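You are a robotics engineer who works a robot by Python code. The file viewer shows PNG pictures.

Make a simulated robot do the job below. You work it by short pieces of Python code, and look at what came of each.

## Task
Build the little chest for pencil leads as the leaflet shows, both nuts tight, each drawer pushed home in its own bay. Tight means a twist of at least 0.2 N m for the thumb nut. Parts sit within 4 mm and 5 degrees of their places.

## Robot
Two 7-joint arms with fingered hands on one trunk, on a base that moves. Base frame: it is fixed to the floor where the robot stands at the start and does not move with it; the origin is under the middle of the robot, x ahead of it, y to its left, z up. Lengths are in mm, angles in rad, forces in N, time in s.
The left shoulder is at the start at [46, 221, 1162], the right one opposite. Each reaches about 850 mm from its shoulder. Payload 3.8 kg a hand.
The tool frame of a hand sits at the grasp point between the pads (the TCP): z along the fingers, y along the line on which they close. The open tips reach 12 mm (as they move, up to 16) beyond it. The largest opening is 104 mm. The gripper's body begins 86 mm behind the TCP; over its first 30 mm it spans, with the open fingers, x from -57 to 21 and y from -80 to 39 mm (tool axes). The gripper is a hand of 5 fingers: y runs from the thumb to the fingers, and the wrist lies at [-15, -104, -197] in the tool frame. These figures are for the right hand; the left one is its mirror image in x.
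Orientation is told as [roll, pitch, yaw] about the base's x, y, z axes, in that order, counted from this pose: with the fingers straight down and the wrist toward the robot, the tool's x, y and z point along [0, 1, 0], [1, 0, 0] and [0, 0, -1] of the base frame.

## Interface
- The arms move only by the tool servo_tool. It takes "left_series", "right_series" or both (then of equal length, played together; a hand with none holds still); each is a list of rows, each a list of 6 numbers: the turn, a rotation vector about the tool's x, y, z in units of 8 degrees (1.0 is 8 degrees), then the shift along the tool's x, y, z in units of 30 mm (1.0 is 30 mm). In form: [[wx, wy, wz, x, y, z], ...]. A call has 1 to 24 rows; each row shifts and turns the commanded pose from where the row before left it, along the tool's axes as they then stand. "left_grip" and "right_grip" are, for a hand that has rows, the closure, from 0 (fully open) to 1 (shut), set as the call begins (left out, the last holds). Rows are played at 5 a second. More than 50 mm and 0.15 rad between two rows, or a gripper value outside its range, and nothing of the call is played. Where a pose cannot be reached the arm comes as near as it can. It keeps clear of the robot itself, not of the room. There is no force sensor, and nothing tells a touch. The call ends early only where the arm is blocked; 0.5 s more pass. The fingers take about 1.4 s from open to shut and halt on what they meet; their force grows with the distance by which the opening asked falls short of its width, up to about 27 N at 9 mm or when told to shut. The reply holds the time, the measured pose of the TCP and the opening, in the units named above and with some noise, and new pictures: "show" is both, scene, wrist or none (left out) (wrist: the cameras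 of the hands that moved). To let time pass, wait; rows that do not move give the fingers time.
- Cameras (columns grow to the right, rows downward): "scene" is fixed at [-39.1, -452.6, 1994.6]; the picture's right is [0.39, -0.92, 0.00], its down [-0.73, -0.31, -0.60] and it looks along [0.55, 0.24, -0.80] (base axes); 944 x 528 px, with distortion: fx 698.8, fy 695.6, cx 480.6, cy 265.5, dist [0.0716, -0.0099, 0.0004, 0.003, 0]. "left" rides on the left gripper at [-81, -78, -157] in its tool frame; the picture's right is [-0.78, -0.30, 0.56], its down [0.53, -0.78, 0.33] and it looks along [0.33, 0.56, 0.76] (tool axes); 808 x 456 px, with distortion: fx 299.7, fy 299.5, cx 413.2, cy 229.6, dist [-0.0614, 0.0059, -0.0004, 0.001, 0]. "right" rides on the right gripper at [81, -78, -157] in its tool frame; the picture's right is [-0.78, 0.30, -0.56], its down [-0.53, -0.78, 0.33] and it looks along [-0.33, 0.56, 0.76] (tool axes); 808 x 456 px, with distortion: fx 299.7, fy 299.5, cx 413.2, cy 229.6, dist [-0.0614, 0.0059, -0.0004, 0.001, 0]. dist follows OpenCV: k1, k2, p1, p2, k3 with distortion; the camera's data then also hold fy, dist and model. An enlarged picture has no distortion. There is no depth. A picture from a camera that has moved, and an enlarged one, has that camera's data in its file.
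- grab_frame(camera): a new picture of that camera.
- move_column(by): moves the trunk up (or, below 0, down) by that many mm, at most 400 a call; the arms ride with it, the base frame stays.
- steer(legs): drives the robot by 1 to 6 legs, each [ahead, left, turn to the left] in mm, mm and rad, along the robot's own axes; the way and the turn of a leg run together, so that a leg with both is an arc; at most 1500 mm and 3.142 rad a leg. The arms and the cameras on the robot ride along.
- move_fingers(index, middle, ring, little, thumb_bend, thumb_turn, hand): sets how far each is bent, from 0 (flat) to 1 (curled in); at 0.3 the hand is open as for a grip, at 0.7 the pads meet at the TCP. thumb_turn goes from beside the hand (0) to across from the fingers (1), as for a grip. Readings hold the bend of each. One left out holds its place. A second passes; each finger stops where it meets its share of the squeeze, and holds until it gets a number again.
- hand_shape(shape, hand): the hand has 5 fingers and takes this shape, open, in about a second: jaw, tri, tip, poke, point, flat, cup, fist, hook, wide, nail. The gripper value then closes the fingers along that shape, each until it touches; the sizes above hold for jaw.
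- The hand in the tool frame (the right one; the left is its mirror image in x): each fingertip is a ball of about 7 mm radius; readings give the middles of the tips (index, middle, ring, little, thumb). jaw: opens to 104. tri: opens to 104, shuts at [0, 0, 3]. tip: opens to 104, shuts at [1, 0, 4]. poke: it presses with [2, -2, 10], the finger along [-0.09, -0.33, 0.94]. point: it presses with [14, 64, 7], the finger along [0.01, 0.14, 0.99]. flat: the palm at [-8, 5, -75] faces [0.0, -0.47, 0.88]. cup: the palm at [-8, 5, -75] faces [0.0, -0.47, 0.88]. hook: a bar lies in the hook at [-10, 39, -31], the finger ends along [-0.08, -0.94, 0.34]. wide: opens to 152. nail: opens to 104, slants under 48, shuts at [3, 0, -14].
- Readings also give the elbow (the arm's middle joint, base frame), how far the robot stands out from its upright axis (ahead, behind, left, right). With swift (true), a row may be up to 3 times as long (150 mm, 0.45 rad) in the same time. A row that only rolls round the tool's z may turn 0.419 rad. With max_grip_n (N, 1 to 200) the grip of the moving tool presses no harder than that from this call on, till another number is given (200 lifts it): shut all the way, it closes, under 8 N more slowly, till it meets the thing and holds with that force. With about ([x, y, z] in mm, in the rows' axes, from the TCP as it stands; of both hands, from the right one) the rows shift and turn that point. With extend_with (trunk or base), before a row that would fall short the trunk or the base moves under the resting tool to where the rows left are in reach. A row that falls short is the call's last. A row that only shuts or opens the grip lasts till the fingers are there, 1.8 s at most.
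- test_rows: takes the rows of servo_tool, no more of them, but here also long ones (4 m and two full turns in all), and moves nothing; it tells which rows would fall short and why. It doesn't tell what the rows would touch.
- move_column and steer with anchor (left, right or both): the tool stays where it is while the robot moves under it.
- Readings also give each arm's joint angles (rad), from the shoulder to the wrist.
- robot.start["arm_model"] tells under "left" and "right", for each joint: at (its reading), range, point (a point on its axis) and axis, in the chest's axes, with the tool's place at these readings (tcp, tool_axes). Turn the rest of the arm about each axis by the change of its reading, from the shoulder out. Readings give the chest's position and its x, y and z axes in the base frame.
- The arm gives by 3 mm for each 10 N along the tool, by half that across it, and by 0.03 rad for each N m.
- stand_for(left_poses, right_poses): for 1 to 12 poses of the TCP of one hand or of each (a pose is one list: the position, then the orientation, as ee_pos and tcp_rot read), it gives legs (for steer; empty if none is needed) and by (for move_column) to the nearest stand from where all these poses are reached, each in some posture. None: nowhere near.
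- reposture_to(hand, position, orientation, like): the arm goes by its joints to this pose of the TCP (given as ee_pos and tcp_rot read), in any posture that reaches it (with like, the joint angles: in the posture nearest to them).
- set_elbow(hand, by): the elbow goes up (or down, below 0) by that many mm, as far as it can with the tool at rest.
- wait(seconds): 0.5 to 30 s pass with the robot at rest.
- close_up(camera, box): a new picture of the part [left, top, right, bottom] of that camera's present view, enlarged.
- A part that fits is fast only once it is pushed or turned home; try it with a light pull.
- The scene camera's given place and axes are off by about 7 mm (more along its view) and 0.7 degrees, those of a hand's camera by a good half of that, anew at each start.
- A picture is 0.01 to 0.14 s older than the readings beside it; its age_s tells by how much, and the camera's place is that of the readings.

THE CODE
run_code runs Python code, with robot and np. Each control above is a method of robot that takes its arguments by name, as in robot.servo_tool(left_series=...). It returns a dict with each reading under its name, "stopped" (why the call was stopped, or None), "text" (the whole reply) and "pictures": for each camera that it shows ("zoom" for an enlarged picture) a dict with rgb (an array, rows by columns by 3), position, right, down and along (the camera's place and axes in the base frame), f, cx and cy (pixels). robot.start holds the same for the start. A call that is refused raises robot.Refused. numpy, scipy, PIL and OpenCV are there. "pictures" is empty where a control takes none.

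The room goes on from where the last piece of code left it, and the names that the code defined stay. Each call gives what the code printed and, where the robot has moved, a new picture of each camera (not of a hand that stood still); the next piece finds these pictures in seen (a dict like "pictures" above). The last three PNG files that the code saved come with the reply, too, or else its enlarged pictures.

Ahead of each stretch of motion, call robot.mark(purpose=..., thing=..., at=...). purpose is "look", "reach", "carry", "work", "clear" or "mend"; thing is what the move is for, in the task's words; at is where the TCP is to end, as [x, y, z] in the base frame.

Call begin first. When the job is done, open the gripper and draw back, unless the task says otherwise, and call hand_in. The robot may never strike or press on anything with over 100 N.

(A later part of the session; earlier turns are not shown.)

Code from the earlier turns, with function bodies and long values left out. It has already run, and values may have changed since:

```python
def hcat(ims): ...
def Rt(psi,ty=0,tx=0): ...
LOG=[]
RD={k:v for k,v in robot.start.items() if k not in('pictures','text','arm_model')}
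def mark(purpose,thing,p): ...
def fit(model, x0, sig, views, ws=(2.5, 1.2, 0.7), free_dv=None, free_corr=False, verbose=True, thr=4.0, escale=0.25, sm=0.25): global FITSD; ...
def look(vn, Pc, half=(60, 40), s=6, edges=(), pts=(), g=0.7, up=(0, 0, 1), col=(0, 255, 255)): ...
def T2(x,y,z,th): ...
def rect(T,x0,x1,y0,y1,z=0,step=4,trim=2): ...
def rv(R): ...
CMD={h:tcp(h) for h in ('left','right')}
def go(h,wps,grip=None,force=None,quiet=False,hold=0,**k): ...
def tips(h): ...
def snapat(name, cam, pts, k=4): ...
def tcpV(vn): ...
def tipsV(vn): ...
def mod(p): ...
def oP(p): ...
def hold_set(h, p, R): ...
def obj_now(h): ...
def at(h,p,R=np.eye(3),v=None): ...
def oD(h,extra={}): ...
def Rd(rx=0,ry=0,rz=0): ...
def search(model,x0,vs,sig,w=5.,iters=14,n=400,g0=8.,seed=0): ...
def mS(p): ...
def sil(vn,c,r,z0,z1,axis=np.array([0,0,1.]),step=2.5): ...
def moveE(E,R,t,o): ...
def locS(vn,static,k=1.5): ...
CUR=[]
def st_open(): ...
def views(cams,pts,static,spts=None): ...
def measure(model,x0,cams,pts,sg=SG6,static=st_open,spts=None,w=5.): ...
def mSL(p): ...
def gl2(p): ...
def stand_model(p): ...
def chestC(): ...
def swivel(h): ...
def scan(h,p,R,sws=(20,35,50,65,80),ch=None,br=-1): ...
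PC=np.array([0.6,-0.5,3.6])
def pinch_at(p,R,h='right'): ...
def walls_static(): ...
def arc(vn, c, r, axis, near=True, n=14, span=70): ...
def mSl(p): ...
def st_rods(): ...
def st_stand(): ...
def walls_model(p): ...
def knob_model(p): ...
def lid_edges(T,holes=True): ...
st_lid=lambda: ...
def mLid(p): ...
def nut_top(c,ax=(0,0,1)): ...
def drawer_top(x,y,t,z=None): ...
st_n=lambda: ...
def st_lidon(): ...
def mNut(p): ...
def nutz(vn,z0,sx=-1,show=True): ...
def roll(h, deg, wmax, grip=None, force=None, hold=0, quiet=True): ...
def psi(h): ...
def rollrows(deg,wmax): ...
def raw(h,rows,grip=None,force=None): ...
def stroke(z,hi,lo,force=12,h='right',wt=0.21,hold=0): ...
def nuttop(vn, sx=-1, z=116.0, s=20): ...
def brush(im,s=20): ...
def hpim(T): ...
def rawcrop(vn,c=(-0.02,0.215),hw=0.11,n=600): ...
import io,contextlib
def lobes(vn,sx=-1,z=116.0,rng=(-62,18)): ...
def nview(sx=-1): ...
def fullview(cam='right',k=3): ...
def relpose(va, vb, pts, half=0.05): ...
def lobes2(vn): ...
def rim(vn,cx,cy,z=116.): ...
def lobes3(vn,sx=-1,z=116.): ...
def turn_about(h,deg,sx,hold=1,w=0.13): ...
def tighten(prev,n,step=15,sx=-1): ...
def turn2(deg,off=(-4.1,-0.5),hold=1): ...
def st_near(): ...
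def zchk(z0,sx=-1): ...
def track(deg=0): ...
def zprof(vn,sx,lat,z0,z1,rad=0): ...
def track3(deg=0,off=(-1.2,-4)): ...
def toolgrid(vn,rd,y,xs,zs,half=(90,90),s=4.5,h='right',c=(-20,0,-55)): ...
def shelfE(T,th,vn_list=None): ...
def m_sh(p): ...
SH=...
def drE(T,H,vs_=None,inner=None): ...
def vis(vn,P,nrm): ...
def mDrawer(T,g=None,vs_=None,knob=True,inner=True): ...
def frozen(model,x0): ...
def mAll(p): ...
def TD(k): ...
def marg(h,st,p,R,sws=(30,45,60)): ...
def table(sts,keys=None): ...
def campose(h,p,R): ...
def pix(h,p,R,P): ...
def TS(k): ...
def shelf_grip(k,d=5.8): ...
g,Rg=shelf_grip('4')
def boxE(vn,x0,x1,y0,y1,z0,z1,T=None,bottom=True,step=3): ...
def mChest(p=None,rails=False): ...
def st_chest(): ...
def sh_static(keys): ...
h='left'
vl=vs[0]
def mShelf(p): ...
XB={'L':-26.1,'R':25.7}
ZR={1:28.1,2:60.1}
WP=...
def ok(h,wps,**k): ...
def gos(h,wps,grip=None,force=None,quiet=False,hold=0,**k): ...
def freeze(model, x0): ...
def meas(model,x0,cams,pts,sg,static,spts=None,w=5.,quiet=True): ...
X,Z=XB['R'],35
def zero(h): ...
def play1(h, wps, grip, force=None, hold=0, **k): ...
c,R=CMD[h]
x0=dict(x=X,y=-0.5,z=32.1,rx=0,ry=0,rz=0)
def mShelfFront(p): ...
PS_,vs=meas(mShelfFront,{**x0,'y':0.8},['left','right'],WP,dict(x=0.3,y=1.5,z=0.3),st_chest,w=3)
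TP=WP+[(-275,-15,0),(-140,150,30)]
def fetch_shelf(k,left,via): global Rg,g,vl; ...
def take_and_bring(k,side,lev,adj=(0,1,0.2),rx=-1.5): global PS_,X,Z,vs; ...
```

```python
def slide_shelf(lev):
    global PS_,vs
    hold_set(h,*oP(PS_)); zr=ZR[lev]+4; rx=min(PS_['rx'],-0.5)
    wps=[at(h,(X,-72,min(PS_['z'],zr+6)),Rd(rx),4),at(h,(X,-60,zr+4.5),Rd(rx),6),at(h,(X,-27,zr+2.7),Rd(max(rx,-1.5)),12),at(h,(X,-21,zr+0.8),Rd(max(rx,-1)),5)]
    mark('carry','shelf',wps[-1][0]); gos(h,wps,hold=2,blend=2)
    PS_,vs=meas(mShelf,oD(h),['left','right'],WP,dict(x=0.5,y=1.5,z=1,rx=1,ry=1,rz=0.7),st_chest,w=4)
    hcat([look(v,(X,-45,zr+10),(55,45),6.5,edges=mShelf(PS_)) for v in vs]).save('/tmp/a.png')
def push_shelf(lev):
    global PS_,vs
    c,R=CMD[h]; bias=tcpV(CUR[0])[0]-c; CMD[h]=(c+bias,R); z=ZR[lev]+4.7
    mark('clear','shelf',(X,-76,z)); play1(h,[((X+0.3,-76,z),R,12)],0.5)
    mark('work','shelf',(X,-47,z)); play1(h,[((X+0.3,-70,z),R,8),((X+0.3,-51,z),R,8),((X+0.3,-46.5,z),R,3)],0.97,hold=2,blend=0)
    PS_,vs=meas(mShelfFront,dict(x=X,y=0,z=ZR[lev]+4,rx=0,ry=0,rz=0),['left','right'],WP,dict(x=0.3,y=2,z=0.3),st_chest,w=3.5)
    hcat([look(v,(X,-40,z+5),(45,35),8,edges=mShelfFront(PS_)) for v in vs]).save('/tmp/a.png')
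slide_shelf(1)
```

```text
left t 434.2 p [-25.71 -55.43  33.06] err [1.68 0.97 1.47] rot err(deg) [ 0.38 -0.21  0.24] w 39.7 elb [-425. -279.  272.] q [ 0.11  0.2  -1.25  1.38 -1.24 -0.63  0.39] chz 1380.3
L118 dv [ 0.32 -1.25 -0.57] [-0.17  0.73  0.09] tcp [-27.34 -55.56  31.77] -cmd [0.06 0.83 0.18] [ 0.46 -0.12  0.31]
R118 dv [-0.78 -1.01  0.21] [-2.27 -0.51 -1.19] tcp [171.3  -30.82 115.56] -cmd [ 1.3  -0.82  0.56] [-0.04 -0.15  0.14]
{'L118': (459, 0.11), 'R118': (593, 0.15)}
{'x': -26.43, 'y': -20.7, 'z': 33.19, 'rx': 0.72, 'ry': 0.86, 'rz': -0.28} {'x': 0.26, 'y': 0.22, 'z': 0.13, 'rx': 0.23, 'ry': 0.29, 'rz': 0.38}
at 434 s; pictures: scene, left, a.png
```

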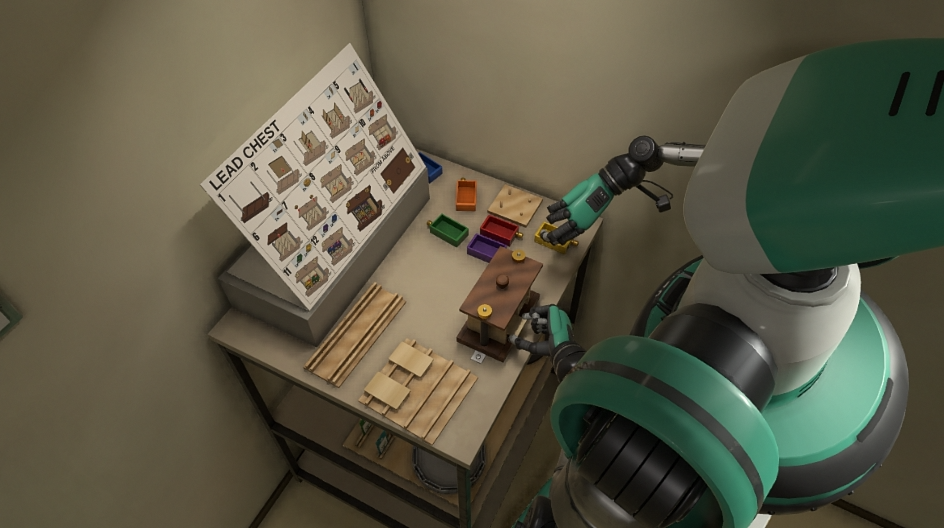

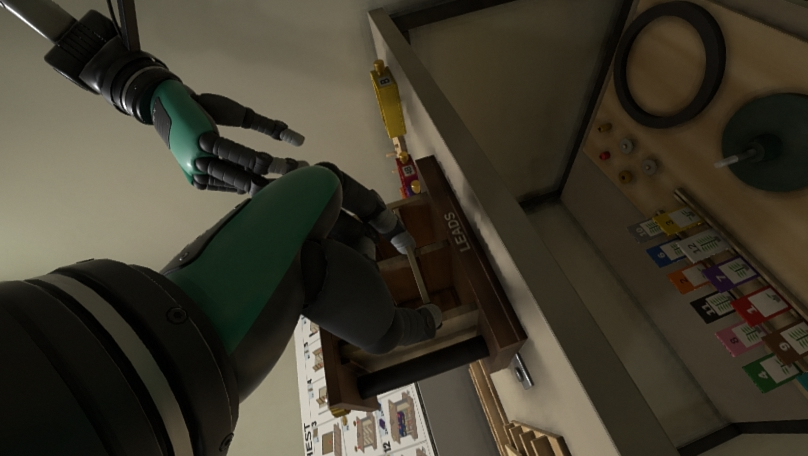

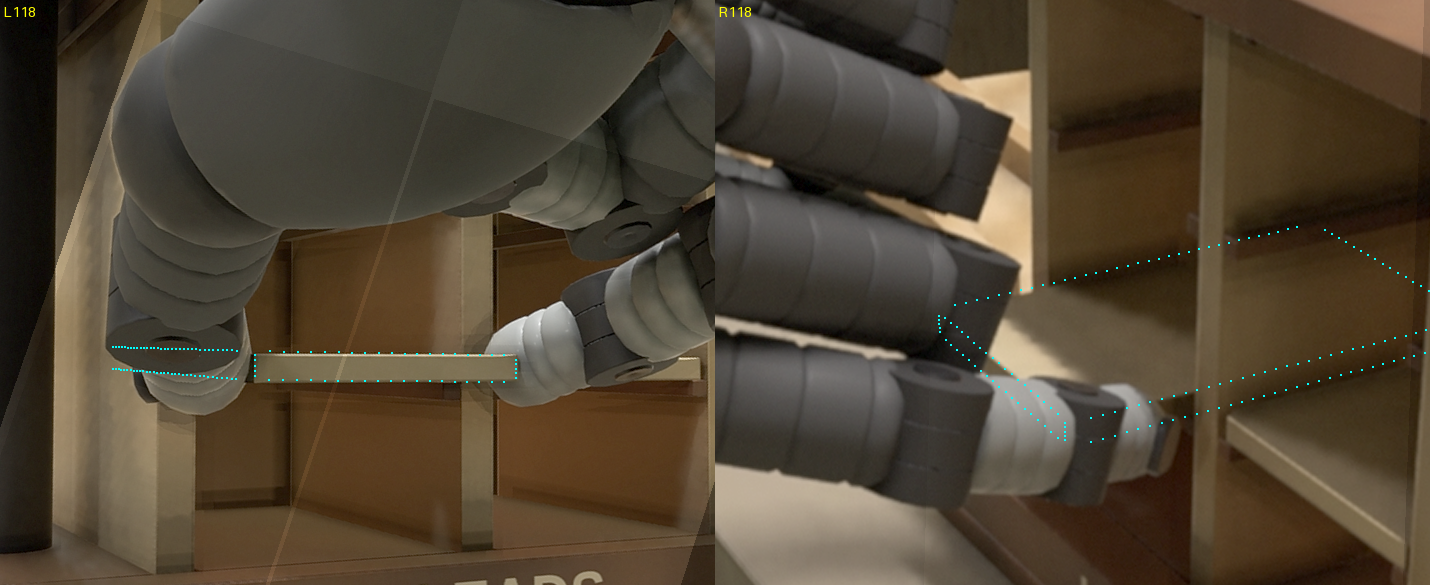

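```python
push_shelf(1)
```

```text
left t 436.1 p [-24.77 -76.11  34.16] err [ 1.03 -0.11  1.36] rot err(deg) [ 0.43 -0.15  0.36] w 51.0 elb [-427. -291.  273.] q [ 0.07  0.2  -1.26  1.41 -1.26 -0.67  0.38] chz 1380.3
left t 440.0 p [-23.39 -47.63  33.96] err [ 2.41 -1.13  1.16] rot err(deg) [ 0.38 -0.15  0.18] w 3.5 elb [-423. -277.  273.] q [ 0.12  0.2  -1.23  1.37 -1.22 -0.62  0.38] chz 1379.6
L119 dv [ 1.37 -0.65 -1.18] [-0.46  0.46  0.75] tcp [-25.08 -48.52  33.45] -cmd [ 0.72 -2.02  0.65] [ 0.44 -0.08  0.4 ]
R119 dv [-0.64 -0.86  0.23] [-2.47 -0.35 -0.61] tcp [171.26 -31.19 115.75] -cmd [ 1.26 -1.19  0.75] [-0.02 -0.14  0.17]
{'L119': (459, 0.11), 'R119': (540, 0.15)}
{'x': -25.99, 'y': 0.79, 'z': 32.02, 'rx': -0.0, 'ry': 0.0, 'rz': 0.0} {'x': 0.21, 'y': 0.22, 'z': 0.14, 'rx': 0.01, 'ry': 0.01, 'rz': 0.01}
at 440 s; pictures: scene, left, a.png
```

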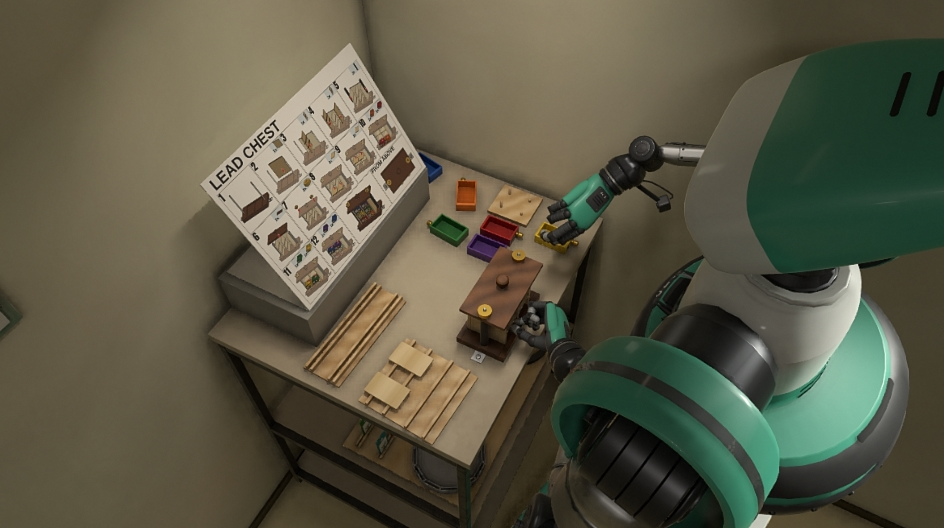

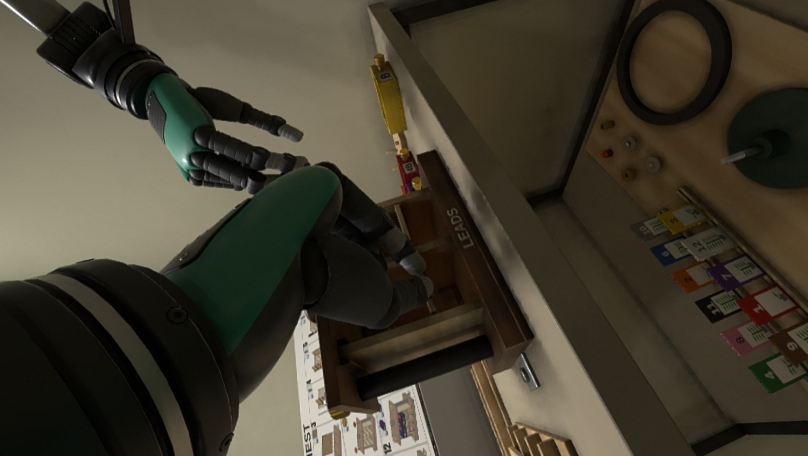

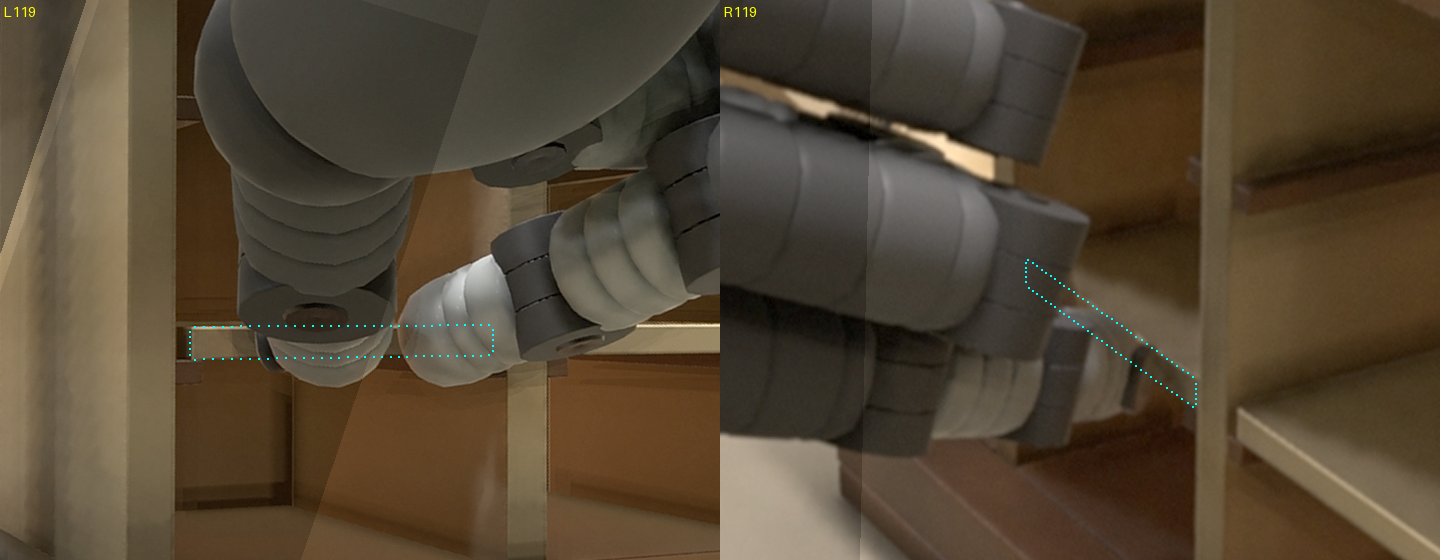

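```python
mark('clear','shelf',(X,-66,36))
c,R=CMD[h]; CMD[h]=(c+[0,-0.8,-0.3],R)
go(h,[((X,-62,33),R,12)],quiet=True)
fetch_shelf('2','12',[((-45,-76,38),Rt(0,60)),((-165,-72,36),Rt(-2,60)),((-172,10,28),Rt(-4,60))])
```

```text
left t 444.1 p [-166.17   74.27    4.36] err [1.82 1.91 2.54] rot err(deg) [ 0.38 -0.09  0.41] w 52.7 elb [-507. -223.  310.] q [ 0.25  0.52 -1.13  1.33 -1.51 -0.29  0.92] chz 1381.3
bias [0.26 0.7  1.3 ] tips in shelf frame [[35.08983960202277, 8.16038298960323, 1.5658170682764216], [-34.60775664046753, 7.431628073458298, 2.1350220322323783]]
at 444 s; pictures: scene, left, a.png
```

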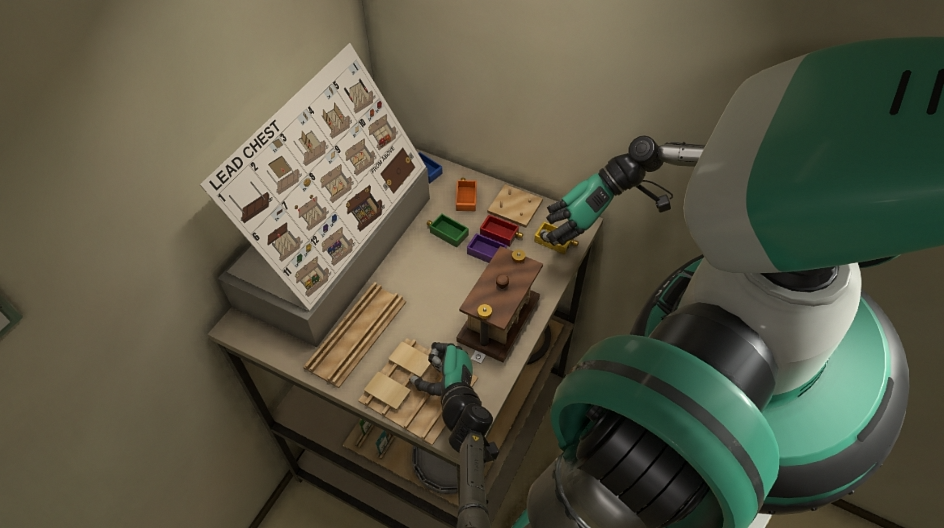

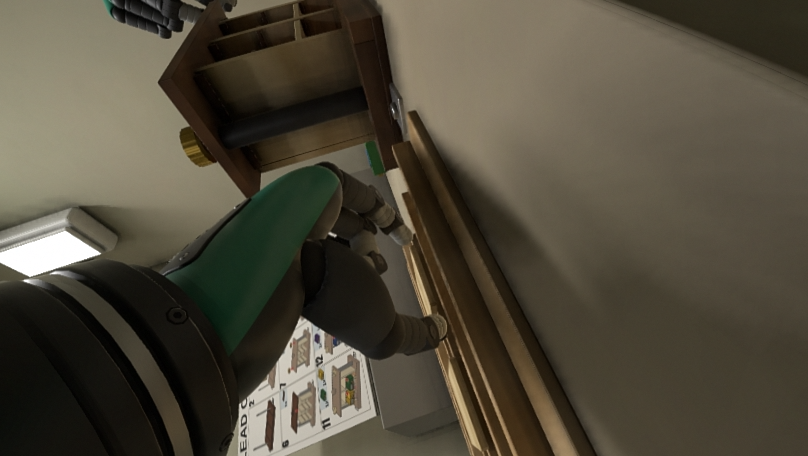

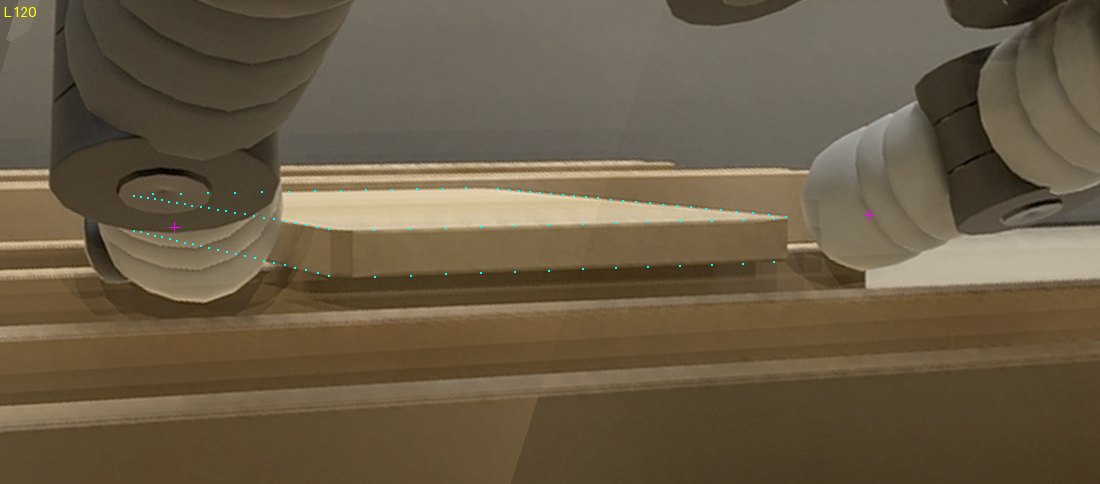

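```python
take_and_bring('2','R',2,adj=(-0.2,-2.3,-1.5),rx=-2)
```

```text
w 38.8
left t 449.7 p [  27.97 -113.59   72.06] err [1.59 1.1  2.04] rot err(deg) [ 0.24 -0.11  0.2 ] w 0.0 elb [-392. -309.  270.] q [ 0.05  0.07 -1.31  1.42 -1.18 -0.79  0.22] chz 1380.8
L121 dv [-0.19  1.43 -0.21] [-1.56 -0.34 -0.83] tcp [  26.68 -113.56   70.08] -cmd [0.3  1.13 0.06] [ 0.11 -0.13  0.23]
R121 dv [-0.84 -0.98  0.23] [-2.16 -1.02 -1.18] tcp [171.26 -30.88 115.59] -cmd [ 1.26 -0.88  0.59] [-0.02 -0.17  0.14]
{'L121': (533, 0.1), 'R121': (596, 0.15)}
{'x': 23.81, 'y': -73.98, 'z': 66.97, 'rx': -3.23, 'ry': -2.01, 'rz': -2.12} {'x': 0.4, 'y': 0.28, 'z': 0.14, 'rx': 0.19, 'ry': 0.28, 'rz': 0.54}
at 450 s; pictures: scene, left, a.png
```

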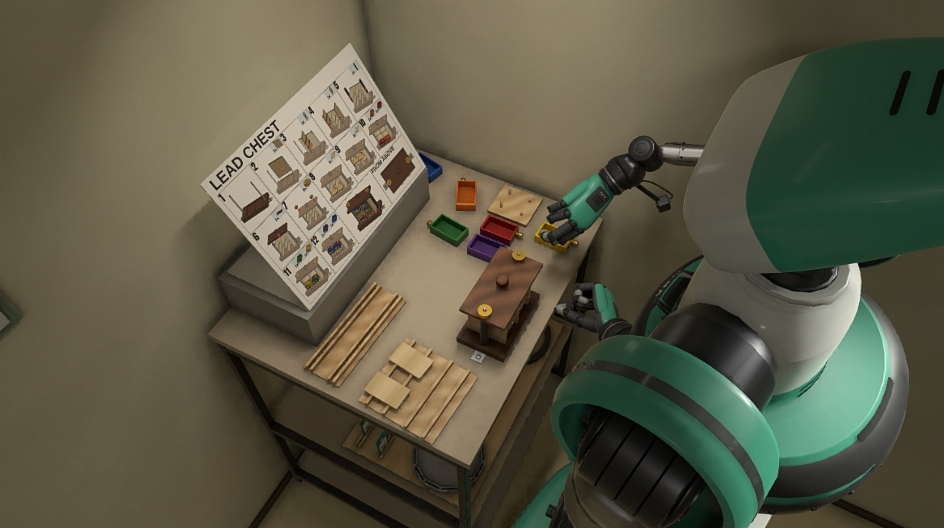

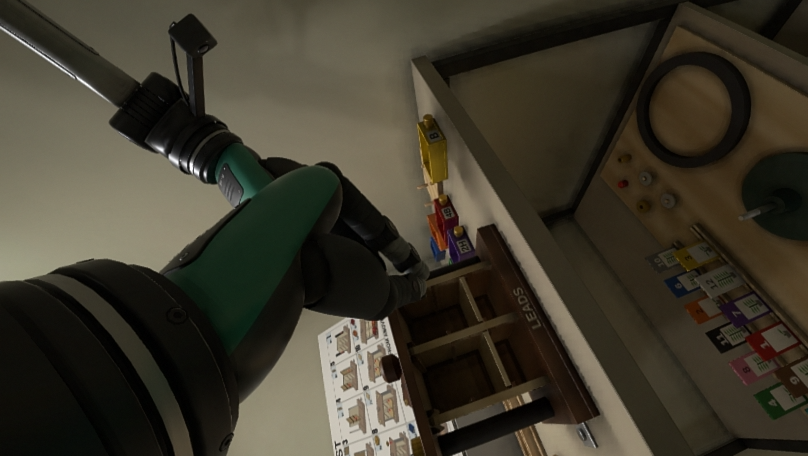

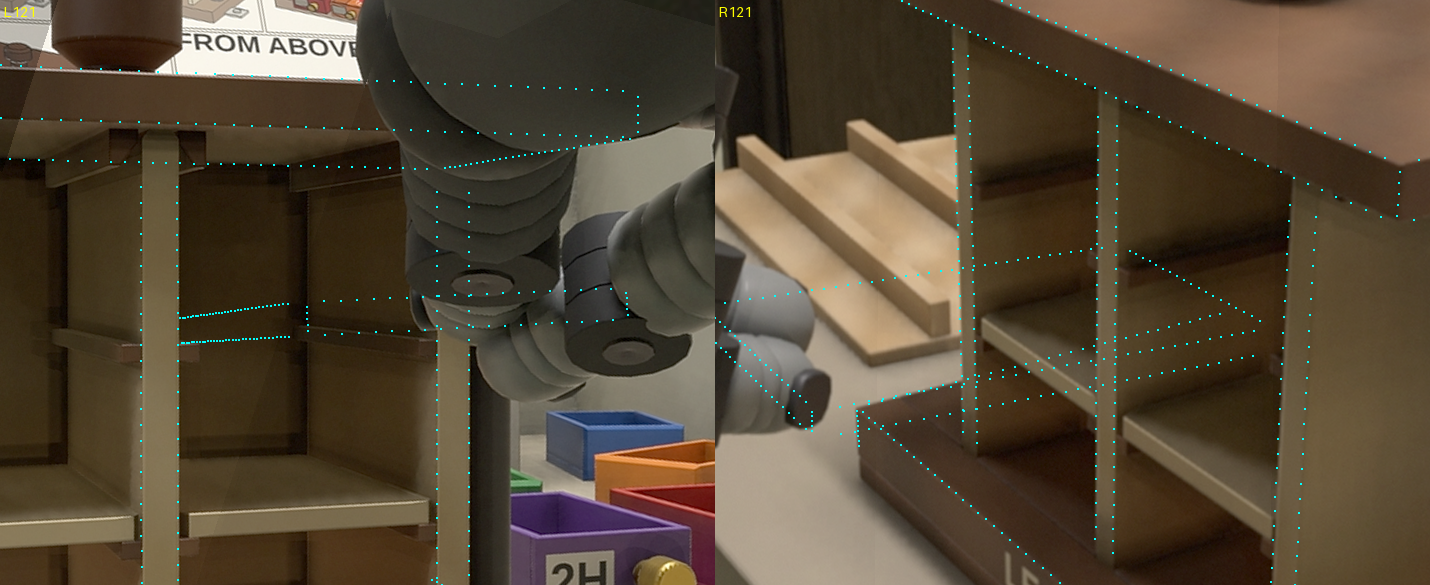

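```python
snapat('S122','scene',[(-275,55,0),(-130,160,0)],6); CUR[:]=['S122']
def m2(p): return [(e,None) for e in rect(T2(p['x'],p['y'],1.1,p['t']),-22.46,22.46,-36.92,36.92,step=2,trim=4)]
res={}
for k in '12':
    x0=dict(x=SH['s%sx'%k],y=SH['s%sy'%k],t=SH['s%st'%k]); x=search(m2,x0,CUR,dict(x=2,y=3,t=2),6.); res[k]=fit(m2,x,{'*':1},CUR,ws=(0.8,0.5)); print(k,x0,res[k])
look('S122',(-200,105,0),(85,60),7,edges=m2(res['1'])+m2(res['2'])).save('/tmp/a.png')
for l in LOG[-4:]: print(l['t'],l.get('left_gripper_width'),l.get('left_fingertips'))
```

```text
search score 0.565  shift [0.22 1.   0.29]
{'S122': (104, 0.02)}
1 {'x': -241.66, 'y': 111.55, 't': -4.36} {'x': -241.43, 'y': 112.55, 't': -4.14}
search score 0.565  shift [-1.82 -0.13 -2.94]
{'S122': (104, 0.03)}
2 {'x': -165.96, 'y': 105.74, 't': -4.33} {'x': -167.74, 'y': 105.62, 't': -7.24}
440.9 3.5 [[-0.8, 8.0, 4.6], [8.9, -3.4, -46.9], [24.6, -7.7, -54.6], [35.7, -9.2, -61.9], [-0.2, -9.1, 3.4]]
444.1 52.7 [[-0.3, 34.4, 4.5], [8.9, -3.4, -46.9], [24.6, -7.7, -54.6], [35.7, -9.2, -61.9], [0.1, -35.3, 3.9]]
445.8 38.8 [[-0.2, 26.8, 3.5], [8.6, -3.9, -53.6], [24.7, -6.4, -62.6], [36.2, -7.1, -68.5], [0.2, -28.3, 3.0]]
449.7 0.0 [[-6.2, 3.1, 3.5], [9.6, -4.2, -52.9], [25.1, -7.2, -59.5], [36.4, -7.2, -65.8], [-0.3, -4.0, 2.7]]
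at 450 s; pictures: a.png
```

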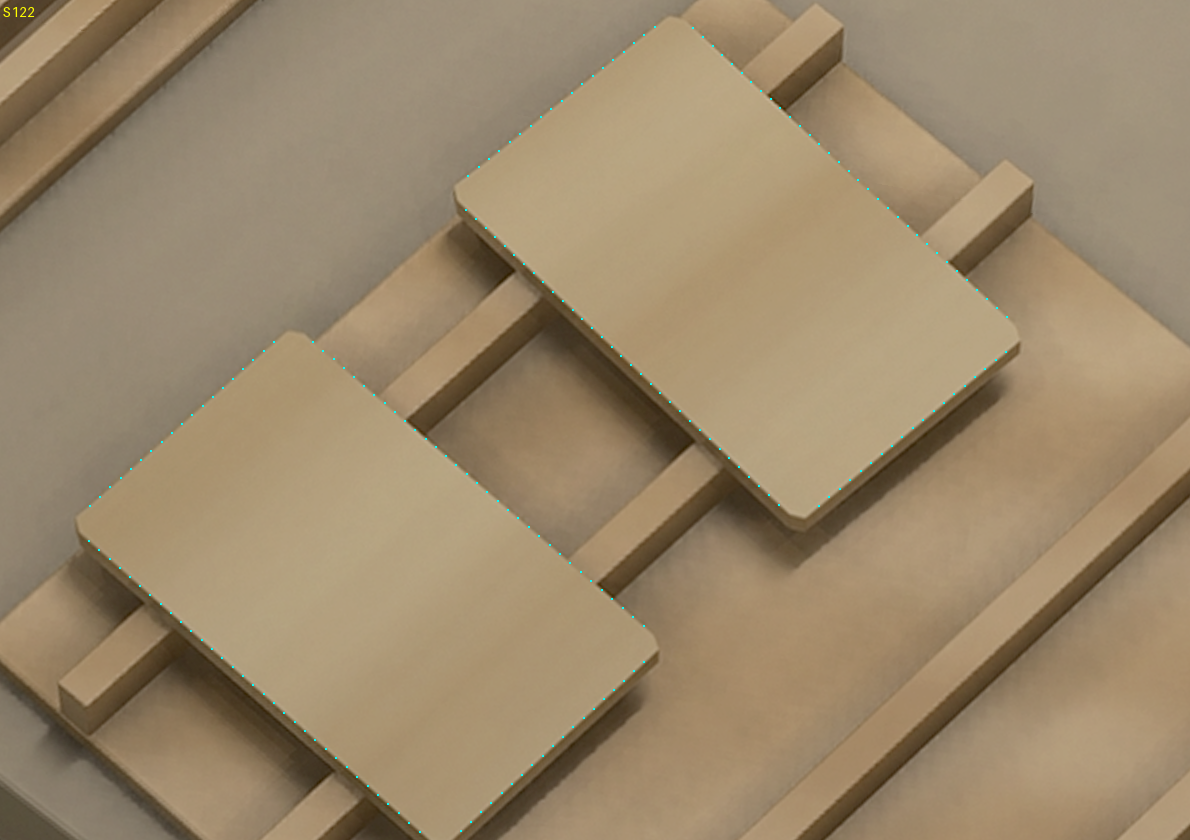

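```python
SH.update(s2x=-167.97,s2y=104.62,s2t=-7.46)
c,R=CMD[h]; CMD[h]=(c+[0.2,0.5,0.3],R)
g,Rg=shelf_grip('2',6.0); mark('mend','shelf',g)
via=[((-40,-100,62),Rt(0,60)),((-160,-72,42),Rt(-3,60)),((-178,10,28),Rt(-6,60))]
gos(h,via+[(g+[-2,-16,14],Rg,20),(g+[-0.6,-5,3.5],Rg,8),(g,Rg,4)],grip=0.47,hold=2,blend=15)
def check_tips(k,left):
    global vl,OFFS
    with contextlib.redirect_stdout(io.StringIO()): vl=views(['left'],TP,lambda:st_chest()+sh_static(left))[0]
    T=TS(k); Rs=Rd(rz=SH['s%st'%k]); p,R=tcpV(vl); t=(tipsV(vl)[[0,4]]-T(0,-36.92,-2))@Rs
    m=(p+R@(PC*[-1,1,1])-T(0,-36.92,-2))@Rs; OFFS=Rs@(np.array([0,6,0])-m)
    print('bias',p-CMD[h][0],'tips',t.round(1).tolist(),'pinch centre',m,'correction',OFFS)
    look(vl,T(0,-30,-2),(50,22),11,edges=sh_static(k),pts=tipsV(vl)[[0,4]]).save('/tmp/a.png')
check_tips('2','12')
```

```text
left t 453.9 p [-170.84   71.11    2.66] err [1.01 0.01 0.84] rot err(deg) [ 0.24 -0.26  0.27] w 55.2 elb [-519. -213.  318.] q [ 0.3   0.56 -1.22  1.33 -1.65 -0.29  1.11] chz 1380.8
bias [-0.42 -0.29 -1.4 ] tips [[35.7, 6.0, -0.1], [-36.2, 5.2, -0.2]] pinch centre [-0.38  5.66 -0.99] correction [0.42 0.29 0.99]
at 454 s; pictures: scene, left, a.png
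```

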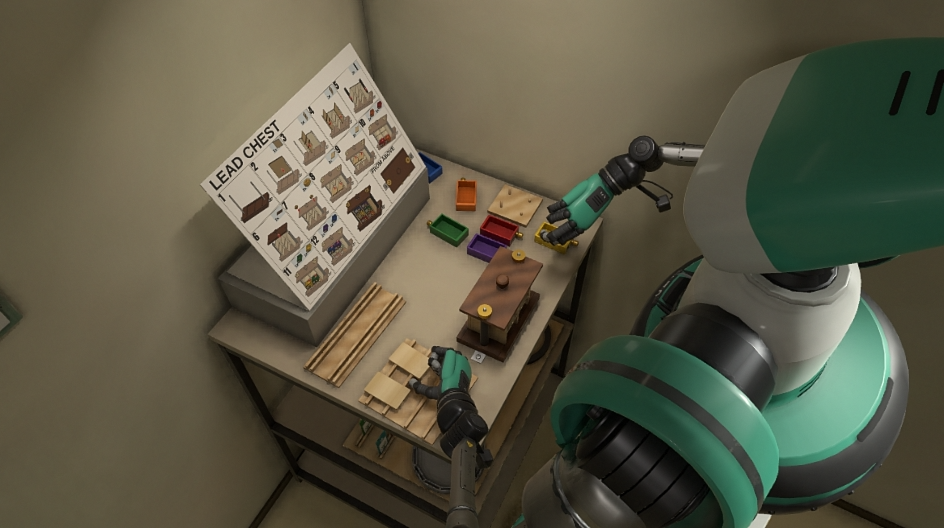

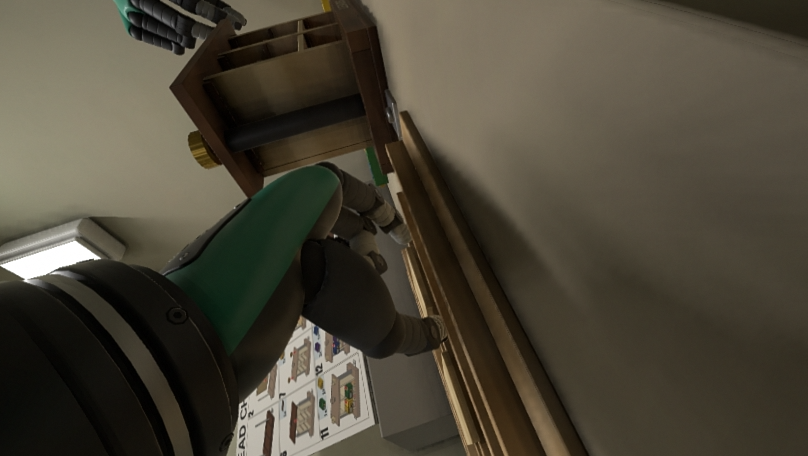

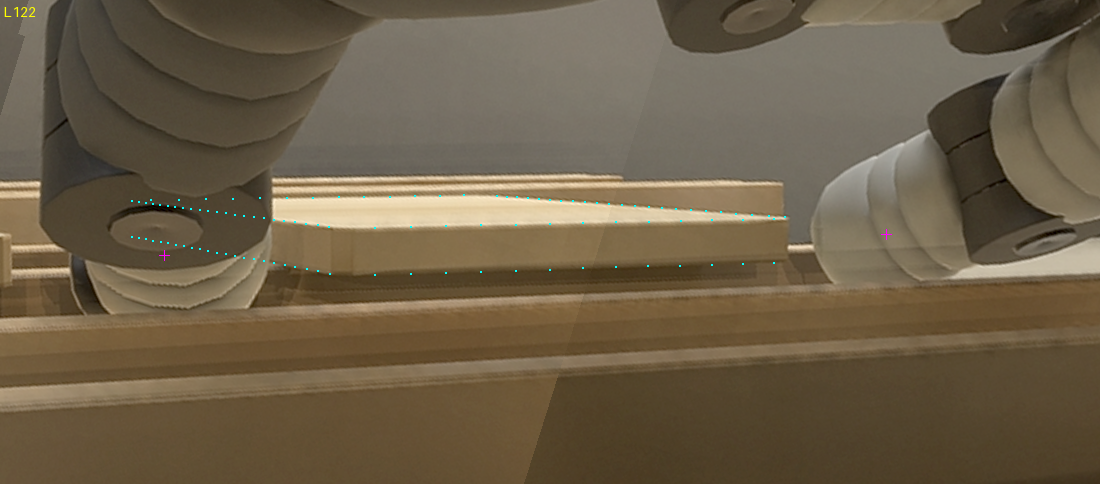

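```python
def take_shelf(k,left):
    global PS_,vs
    p,_=tcpV(vl); CMD[h]=(p,CMD[h][1])
    raw(h,[[0]*6],1,8); w0=RD['left_gripper_width']
    T=TS(k); Rs=Rd(rz=SH['s%st'%k]); hold_set(h,T(0,0,0),Rs); p0=T(0,0,0)
    mark('carry','shelf',p+[0,-4,16]); go(h,[at(h,p0+[0,-1,7],Rs,5),at(h,p0+[0,-5,17],Rs,8)],hold=1,blend=3,quiet=True); print('w',w0,RD['left_gripper_width'],tips(h)[[0,4]].tolist())
    x0=oD(h); x0['rx']-=3; x0['z']-=1.7
    PS_,vs=meas(mShelf,x0,['left','scene'],TP,dict(x=1,y=1.5,z=2,rx=3,ry=3,rz=2),lambda:st_chest()+sh_static(left),spts=[p0+[-35,-50,17],p0+[35,45,17]])
    hcat([look(v,oP(PS_)[0],(50,35),7,edges=mShelf(PS_)) for v in vs]).save('/tmp/a.png')
take_shelf('2','1')
```

```text
w 40.2 40.3 [[-0.5, 27.6, 3.2], [0.7, -27.9, 2.3]]
L123 dv [-0.84  0.92  0.05] [-2.25  0.63 -1.63] tcp [-172.84   65.63   17.12] -cmd [-0.56 -0.18 -0.3 ] [ 0.1  -0.28  0.17]
{'L123': (666, 0.09), 'S123': (268, 0.06)}
{'x': -168.52, 'y': 100.43, 'z': 16.16, 'rx': -3.03, 'ry': 0.53, 'rz': -6.54} {'x': 0.11, 'y': 0.12, 'z': 0.18, 'rx': 0.23, 'ry': 0.37, 'rz': 0.21}
at 456 s; pictures: scene, left, a.png
```

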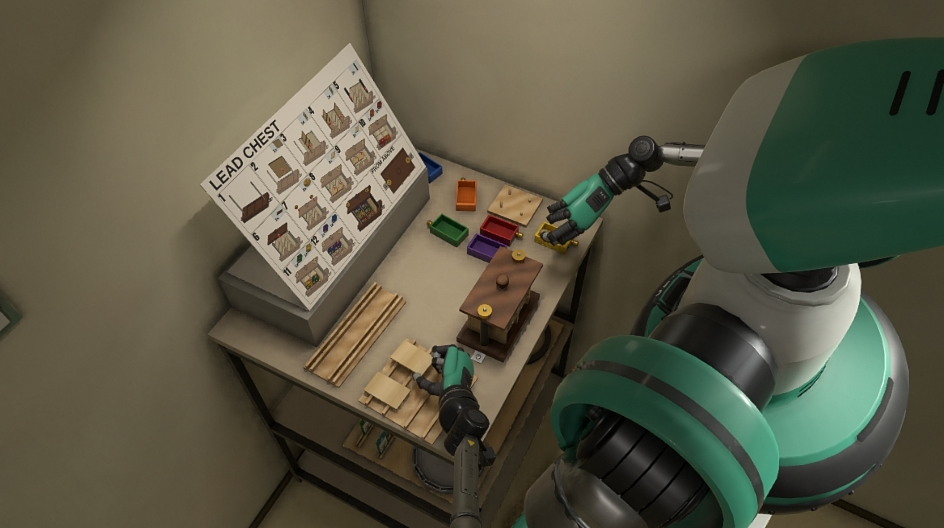

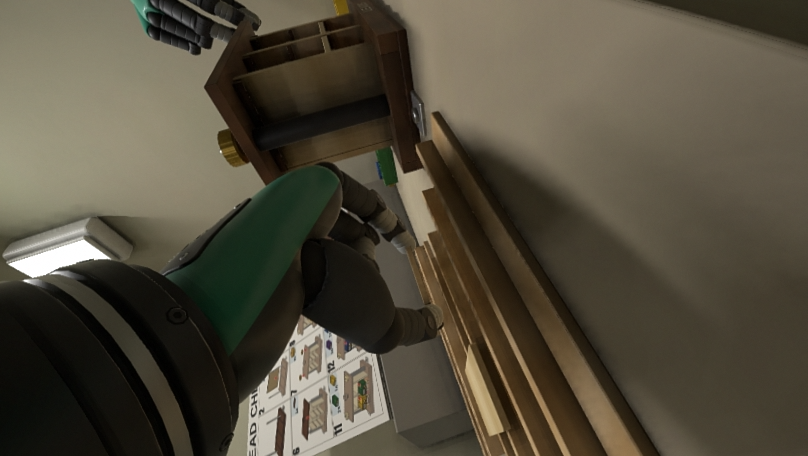

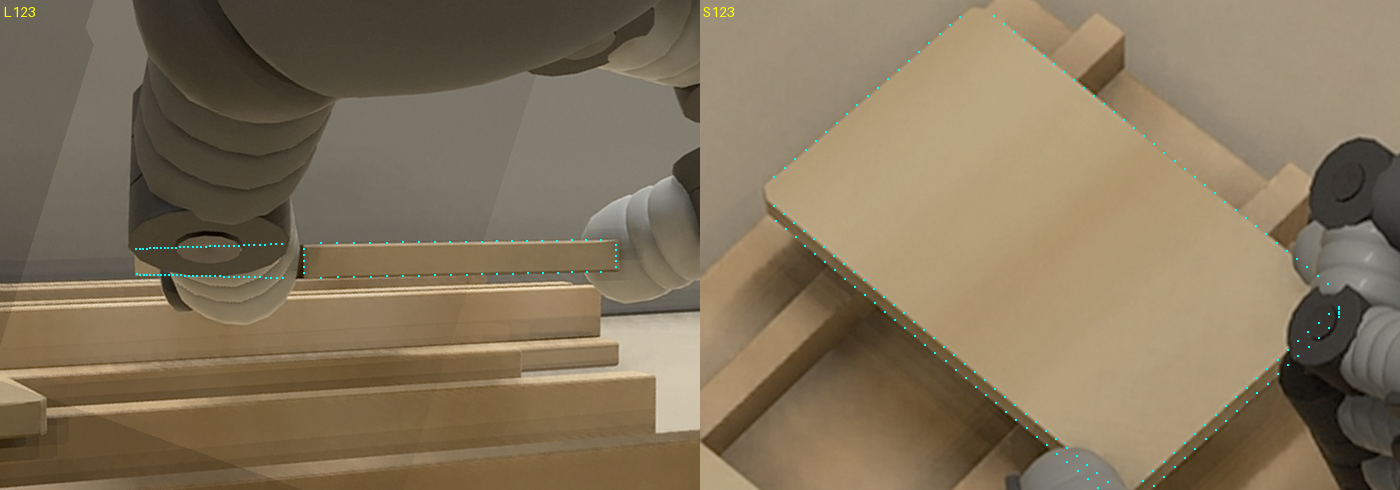

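```python
def bring_shelf(side,lev):
    global PS_,vs,X,Z
    hold_set(h,*oP(PS_)); p0,R0=obj_now(h); X,Z=XB[side],ZR[lev]+4+4.5
    wps=[at(h,(p0[0]+(30 if p0[0]<-200 else 3),-15,Z-10),Rd(-3.5,0,-3)),at(h,(-125,-82,Z+2),Rd(-3.5)),at(h,(X-35,-83,Z+1),Rd(-2.5)),at(h,(X,-79.5,Z),Rd(-0.5),14)]
    mark('carry','shelf',wps[-1][0]); gos(h,wps,hold=3,blend=20,v=34)
    if RD['left_gripper_width']<35: raise RuntimeError('lost')
    PS_,vs=meas(mShelf,oD(h),['left','right'],WP,dict(x=1.5,y=1.5,z=2,rx=2.5,ry=2,rz=1.5),st_chest)
    hcat([look(v,(X,-60,Z),(55,45),6.5,edges=mShelf(PS_)+st_chest()) for v in vs]).save('/tmp/a.png')
bring_shelf('R',2)
```

```text
left t 459.7 p [  27.52 -114.22   70.46] err [1.61 0.12 2.15] rot err(deg) [ 0.23 -0.2  -0.07] w 40.3 elb [-395. -304.  271.] q [ 0.06  0.08 -1.32  1.42 -1.18 -0.77  0.23] chz 1380.0
L124 dv [-0.38  0.64 -0.44] [-0.98 -0.99 -0.53] tcp [  26.44 -113.5    68.57] -cmd [0.53 0.84 0.26] [ 0.2  -0.21 -0.12]
R124 dv [-0.88 -0.92  0.12] [-2.16 -0.74 -1.23] tcp [171.03 -30.83 115.59] -cmd [ 1.03 -0.83  0.59] [-0.03 -0.17  0.14]
{'L124': (533, 0.06), 'R124': (609, 0.1)}
{'x': 26.57, 'y': -79.56, 'z': 68.05, 'rx': -2.29, 'ry': -0.01, 'rz': -0.3} {'x': 0.29, 'y': 0.2, 'z': 0.14, 'rx': 0.18, 'ry': 0.23, 'rz': 0.4}
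at 460 s; pictures: scene, left, a.png
```

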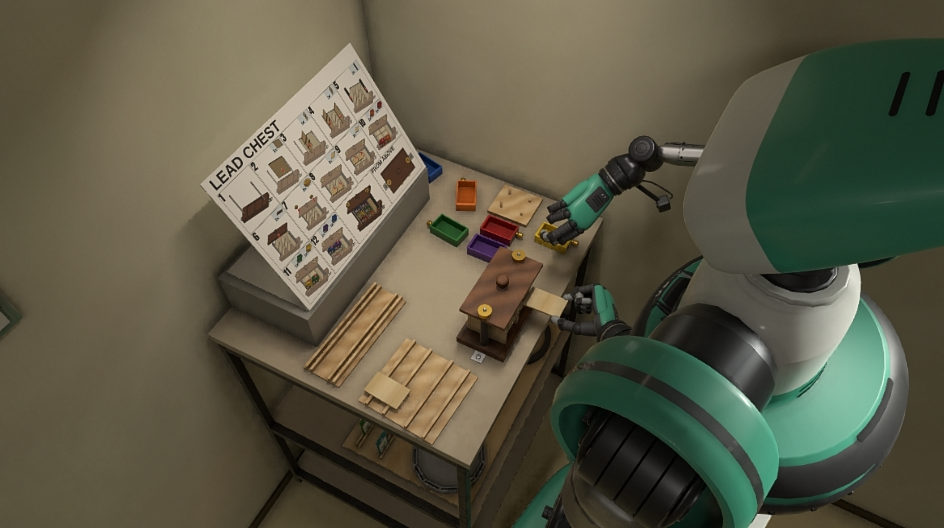

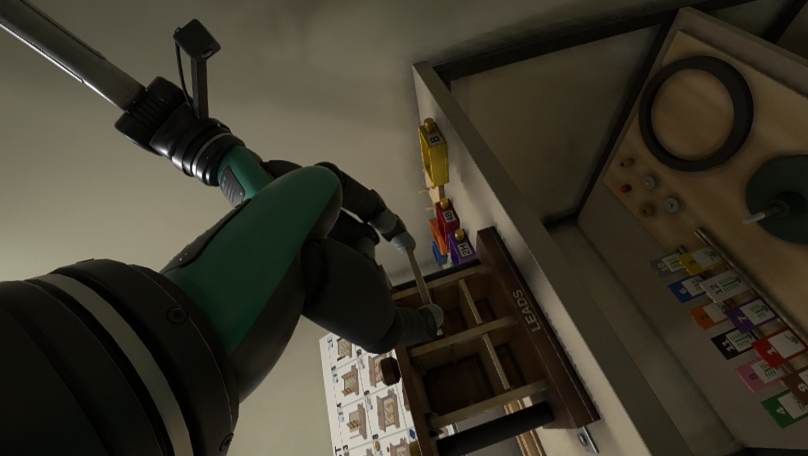

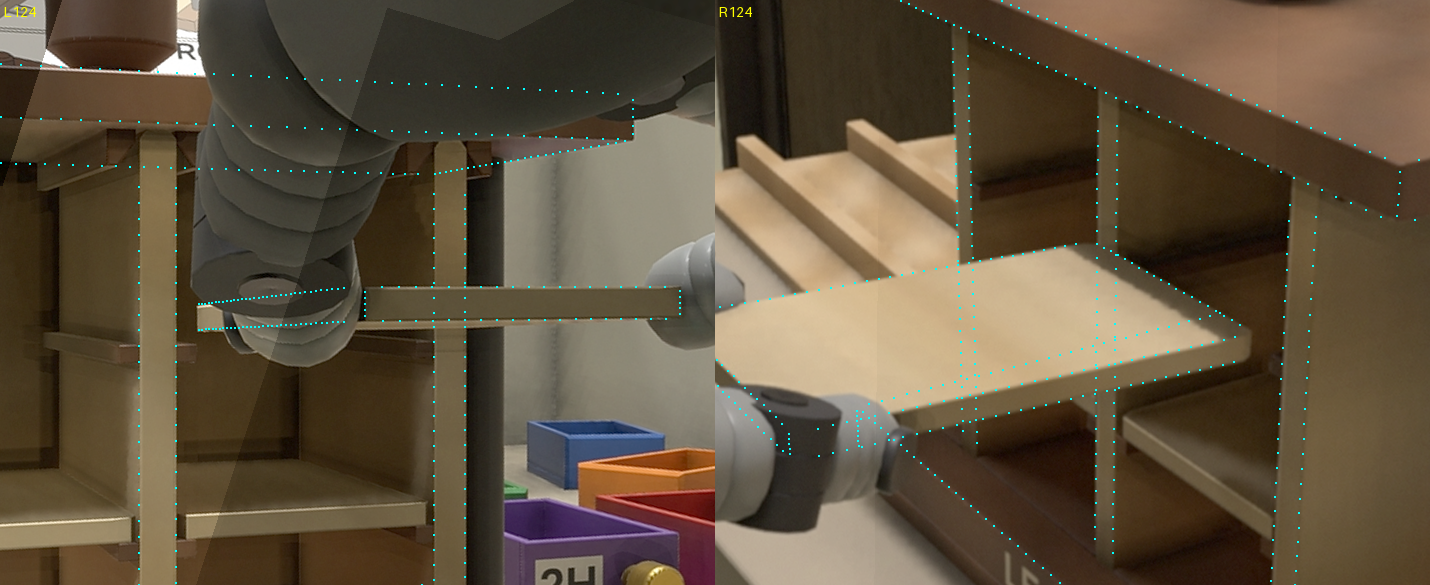

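```python
slide_shelf(2); print(np.degrees(rv(CMD[h][1]@Rt(0,60).T)))
```

```text
left t 462.0 p [ 25.76 -54.49  65.96] err [0.54 1.29 1.59] rot err(deg) [ 0.04 -0.06  0.15] w 40.2 elb [-388. -276.  275.] q [ 0.14  0.07 -1.25  1.35 -1.15 -0.68  0.25] chz 1380.0
L125 dv [-1.17  1.76 -0.06] [-0.67 -0.06 -0.04] tcp [ 25.23 -54.59  64.77] -cmd [0.01 1.19 0.39] [-0.05 -0.05  0.1 ]
R125 dv [-0.71 -1.09 -0.01] [-0.8  -1.45 -0.34] tcp [171.29 -30.96 115.55] -cmd [ 1.29 -0.96  0.55] [ 0.06 -0.19  0.19]
{'L125': (533, 0.1), 'R125': (479, 0.15)}
{'x': 25.72, 'y': -20.24, 'z': 64.81, 'rx': -1.1, 'ry': -0.91, 'rz': -0.42} {'x': 0.29, 'y': 0.25, 'z': 0.11, 'rx': 0.18, 'ry': 0.22, 'rz': 0.4}
[ 3.85 -0.31 -0.62]
at 462 s; pictures: scene, left, a.png
```

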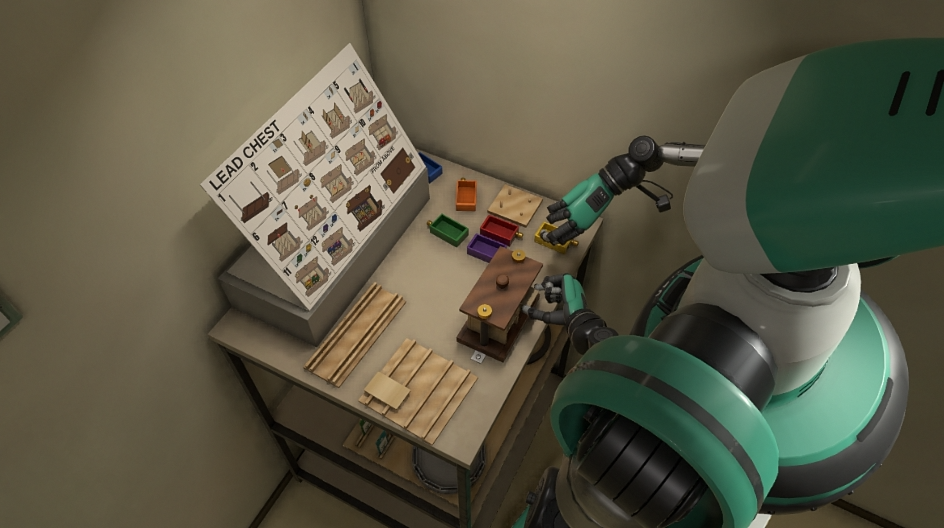

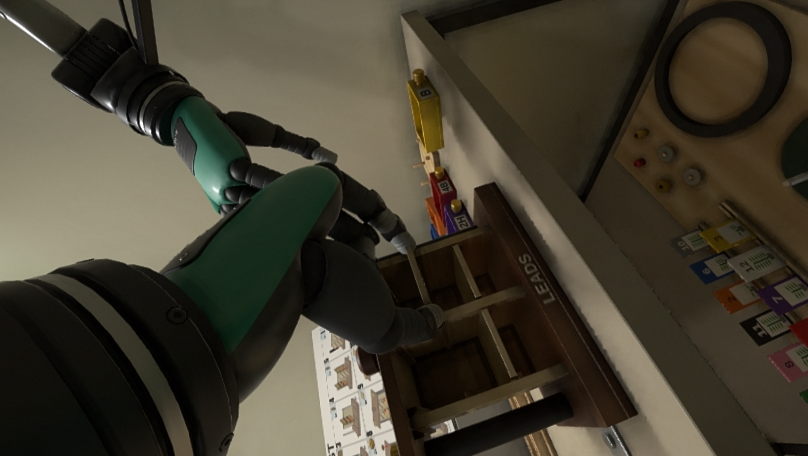

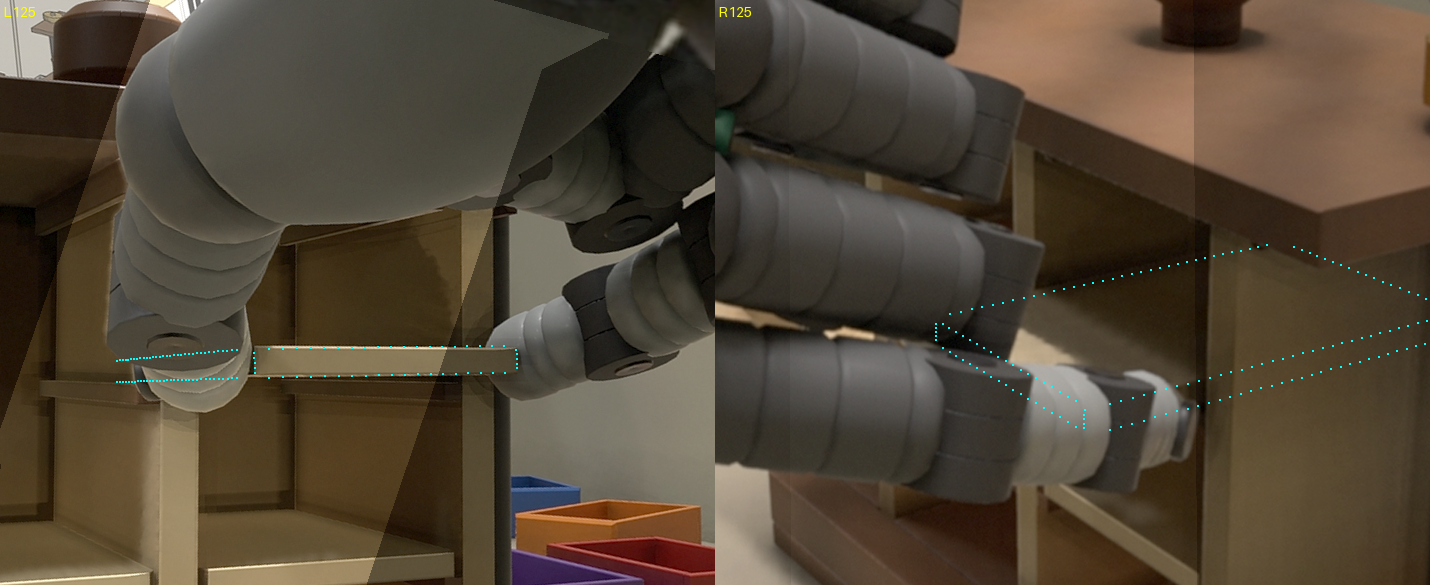

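```python
push_shelf(2)
```

```text
left t 464.0 p [ 27.11 -76.55  66.86] err [ 1.11 -0.55  2.06] rot err(deg) [ 0.04 -0.06  0.21] w 51.5 elb [-389. -290.  274.] q [ 0.11  0.07 -1.27  1.36 -1.18 -0.72  0.25] chz 1380.0
left t 467.9 p [ 27.9  -46.91  67.56] err [ 1.9  -0.41  2.76] rot err(deg) [ 0.04 -0.06  0.21] w 3.3 elb [-384. -271.  277.] q [ 0.17  0.07 -1.26  1.33 -1.13 -0.68  0.26] chz 1380.4
L126 dv [-0.65  1.3  -0.47] [-0.46 -0.45 -0.17] tcp [ 26.37 -47.53  65.64] -cmd [ 0.37 -1.03  0.84] [ 0.01 -0.11  0.12]
R126 dv [-0.74 -1.23  0.06] [-0.97 -1.07 -0.43] tcp [171.27 -31.28 115.68] -cmd [ 1.27 -1.28  0.68] [ 0.06 -0.17  0.19]
{'L126': (449, 0.07), 'R126': (463, 0.14)}
{'x': 26.22, 'y': 1.27, 'z': 64.28, 'rx': -0.0, 'ry': 0.0, 'rz': -0.0} {'x': 0.2, 'y': 0.26, 'z': 0.13, 'rx': 0.01, 'ry': 0.01, 'rz': 0.01}
at 468 s; pictures: scene, left, a.png
```

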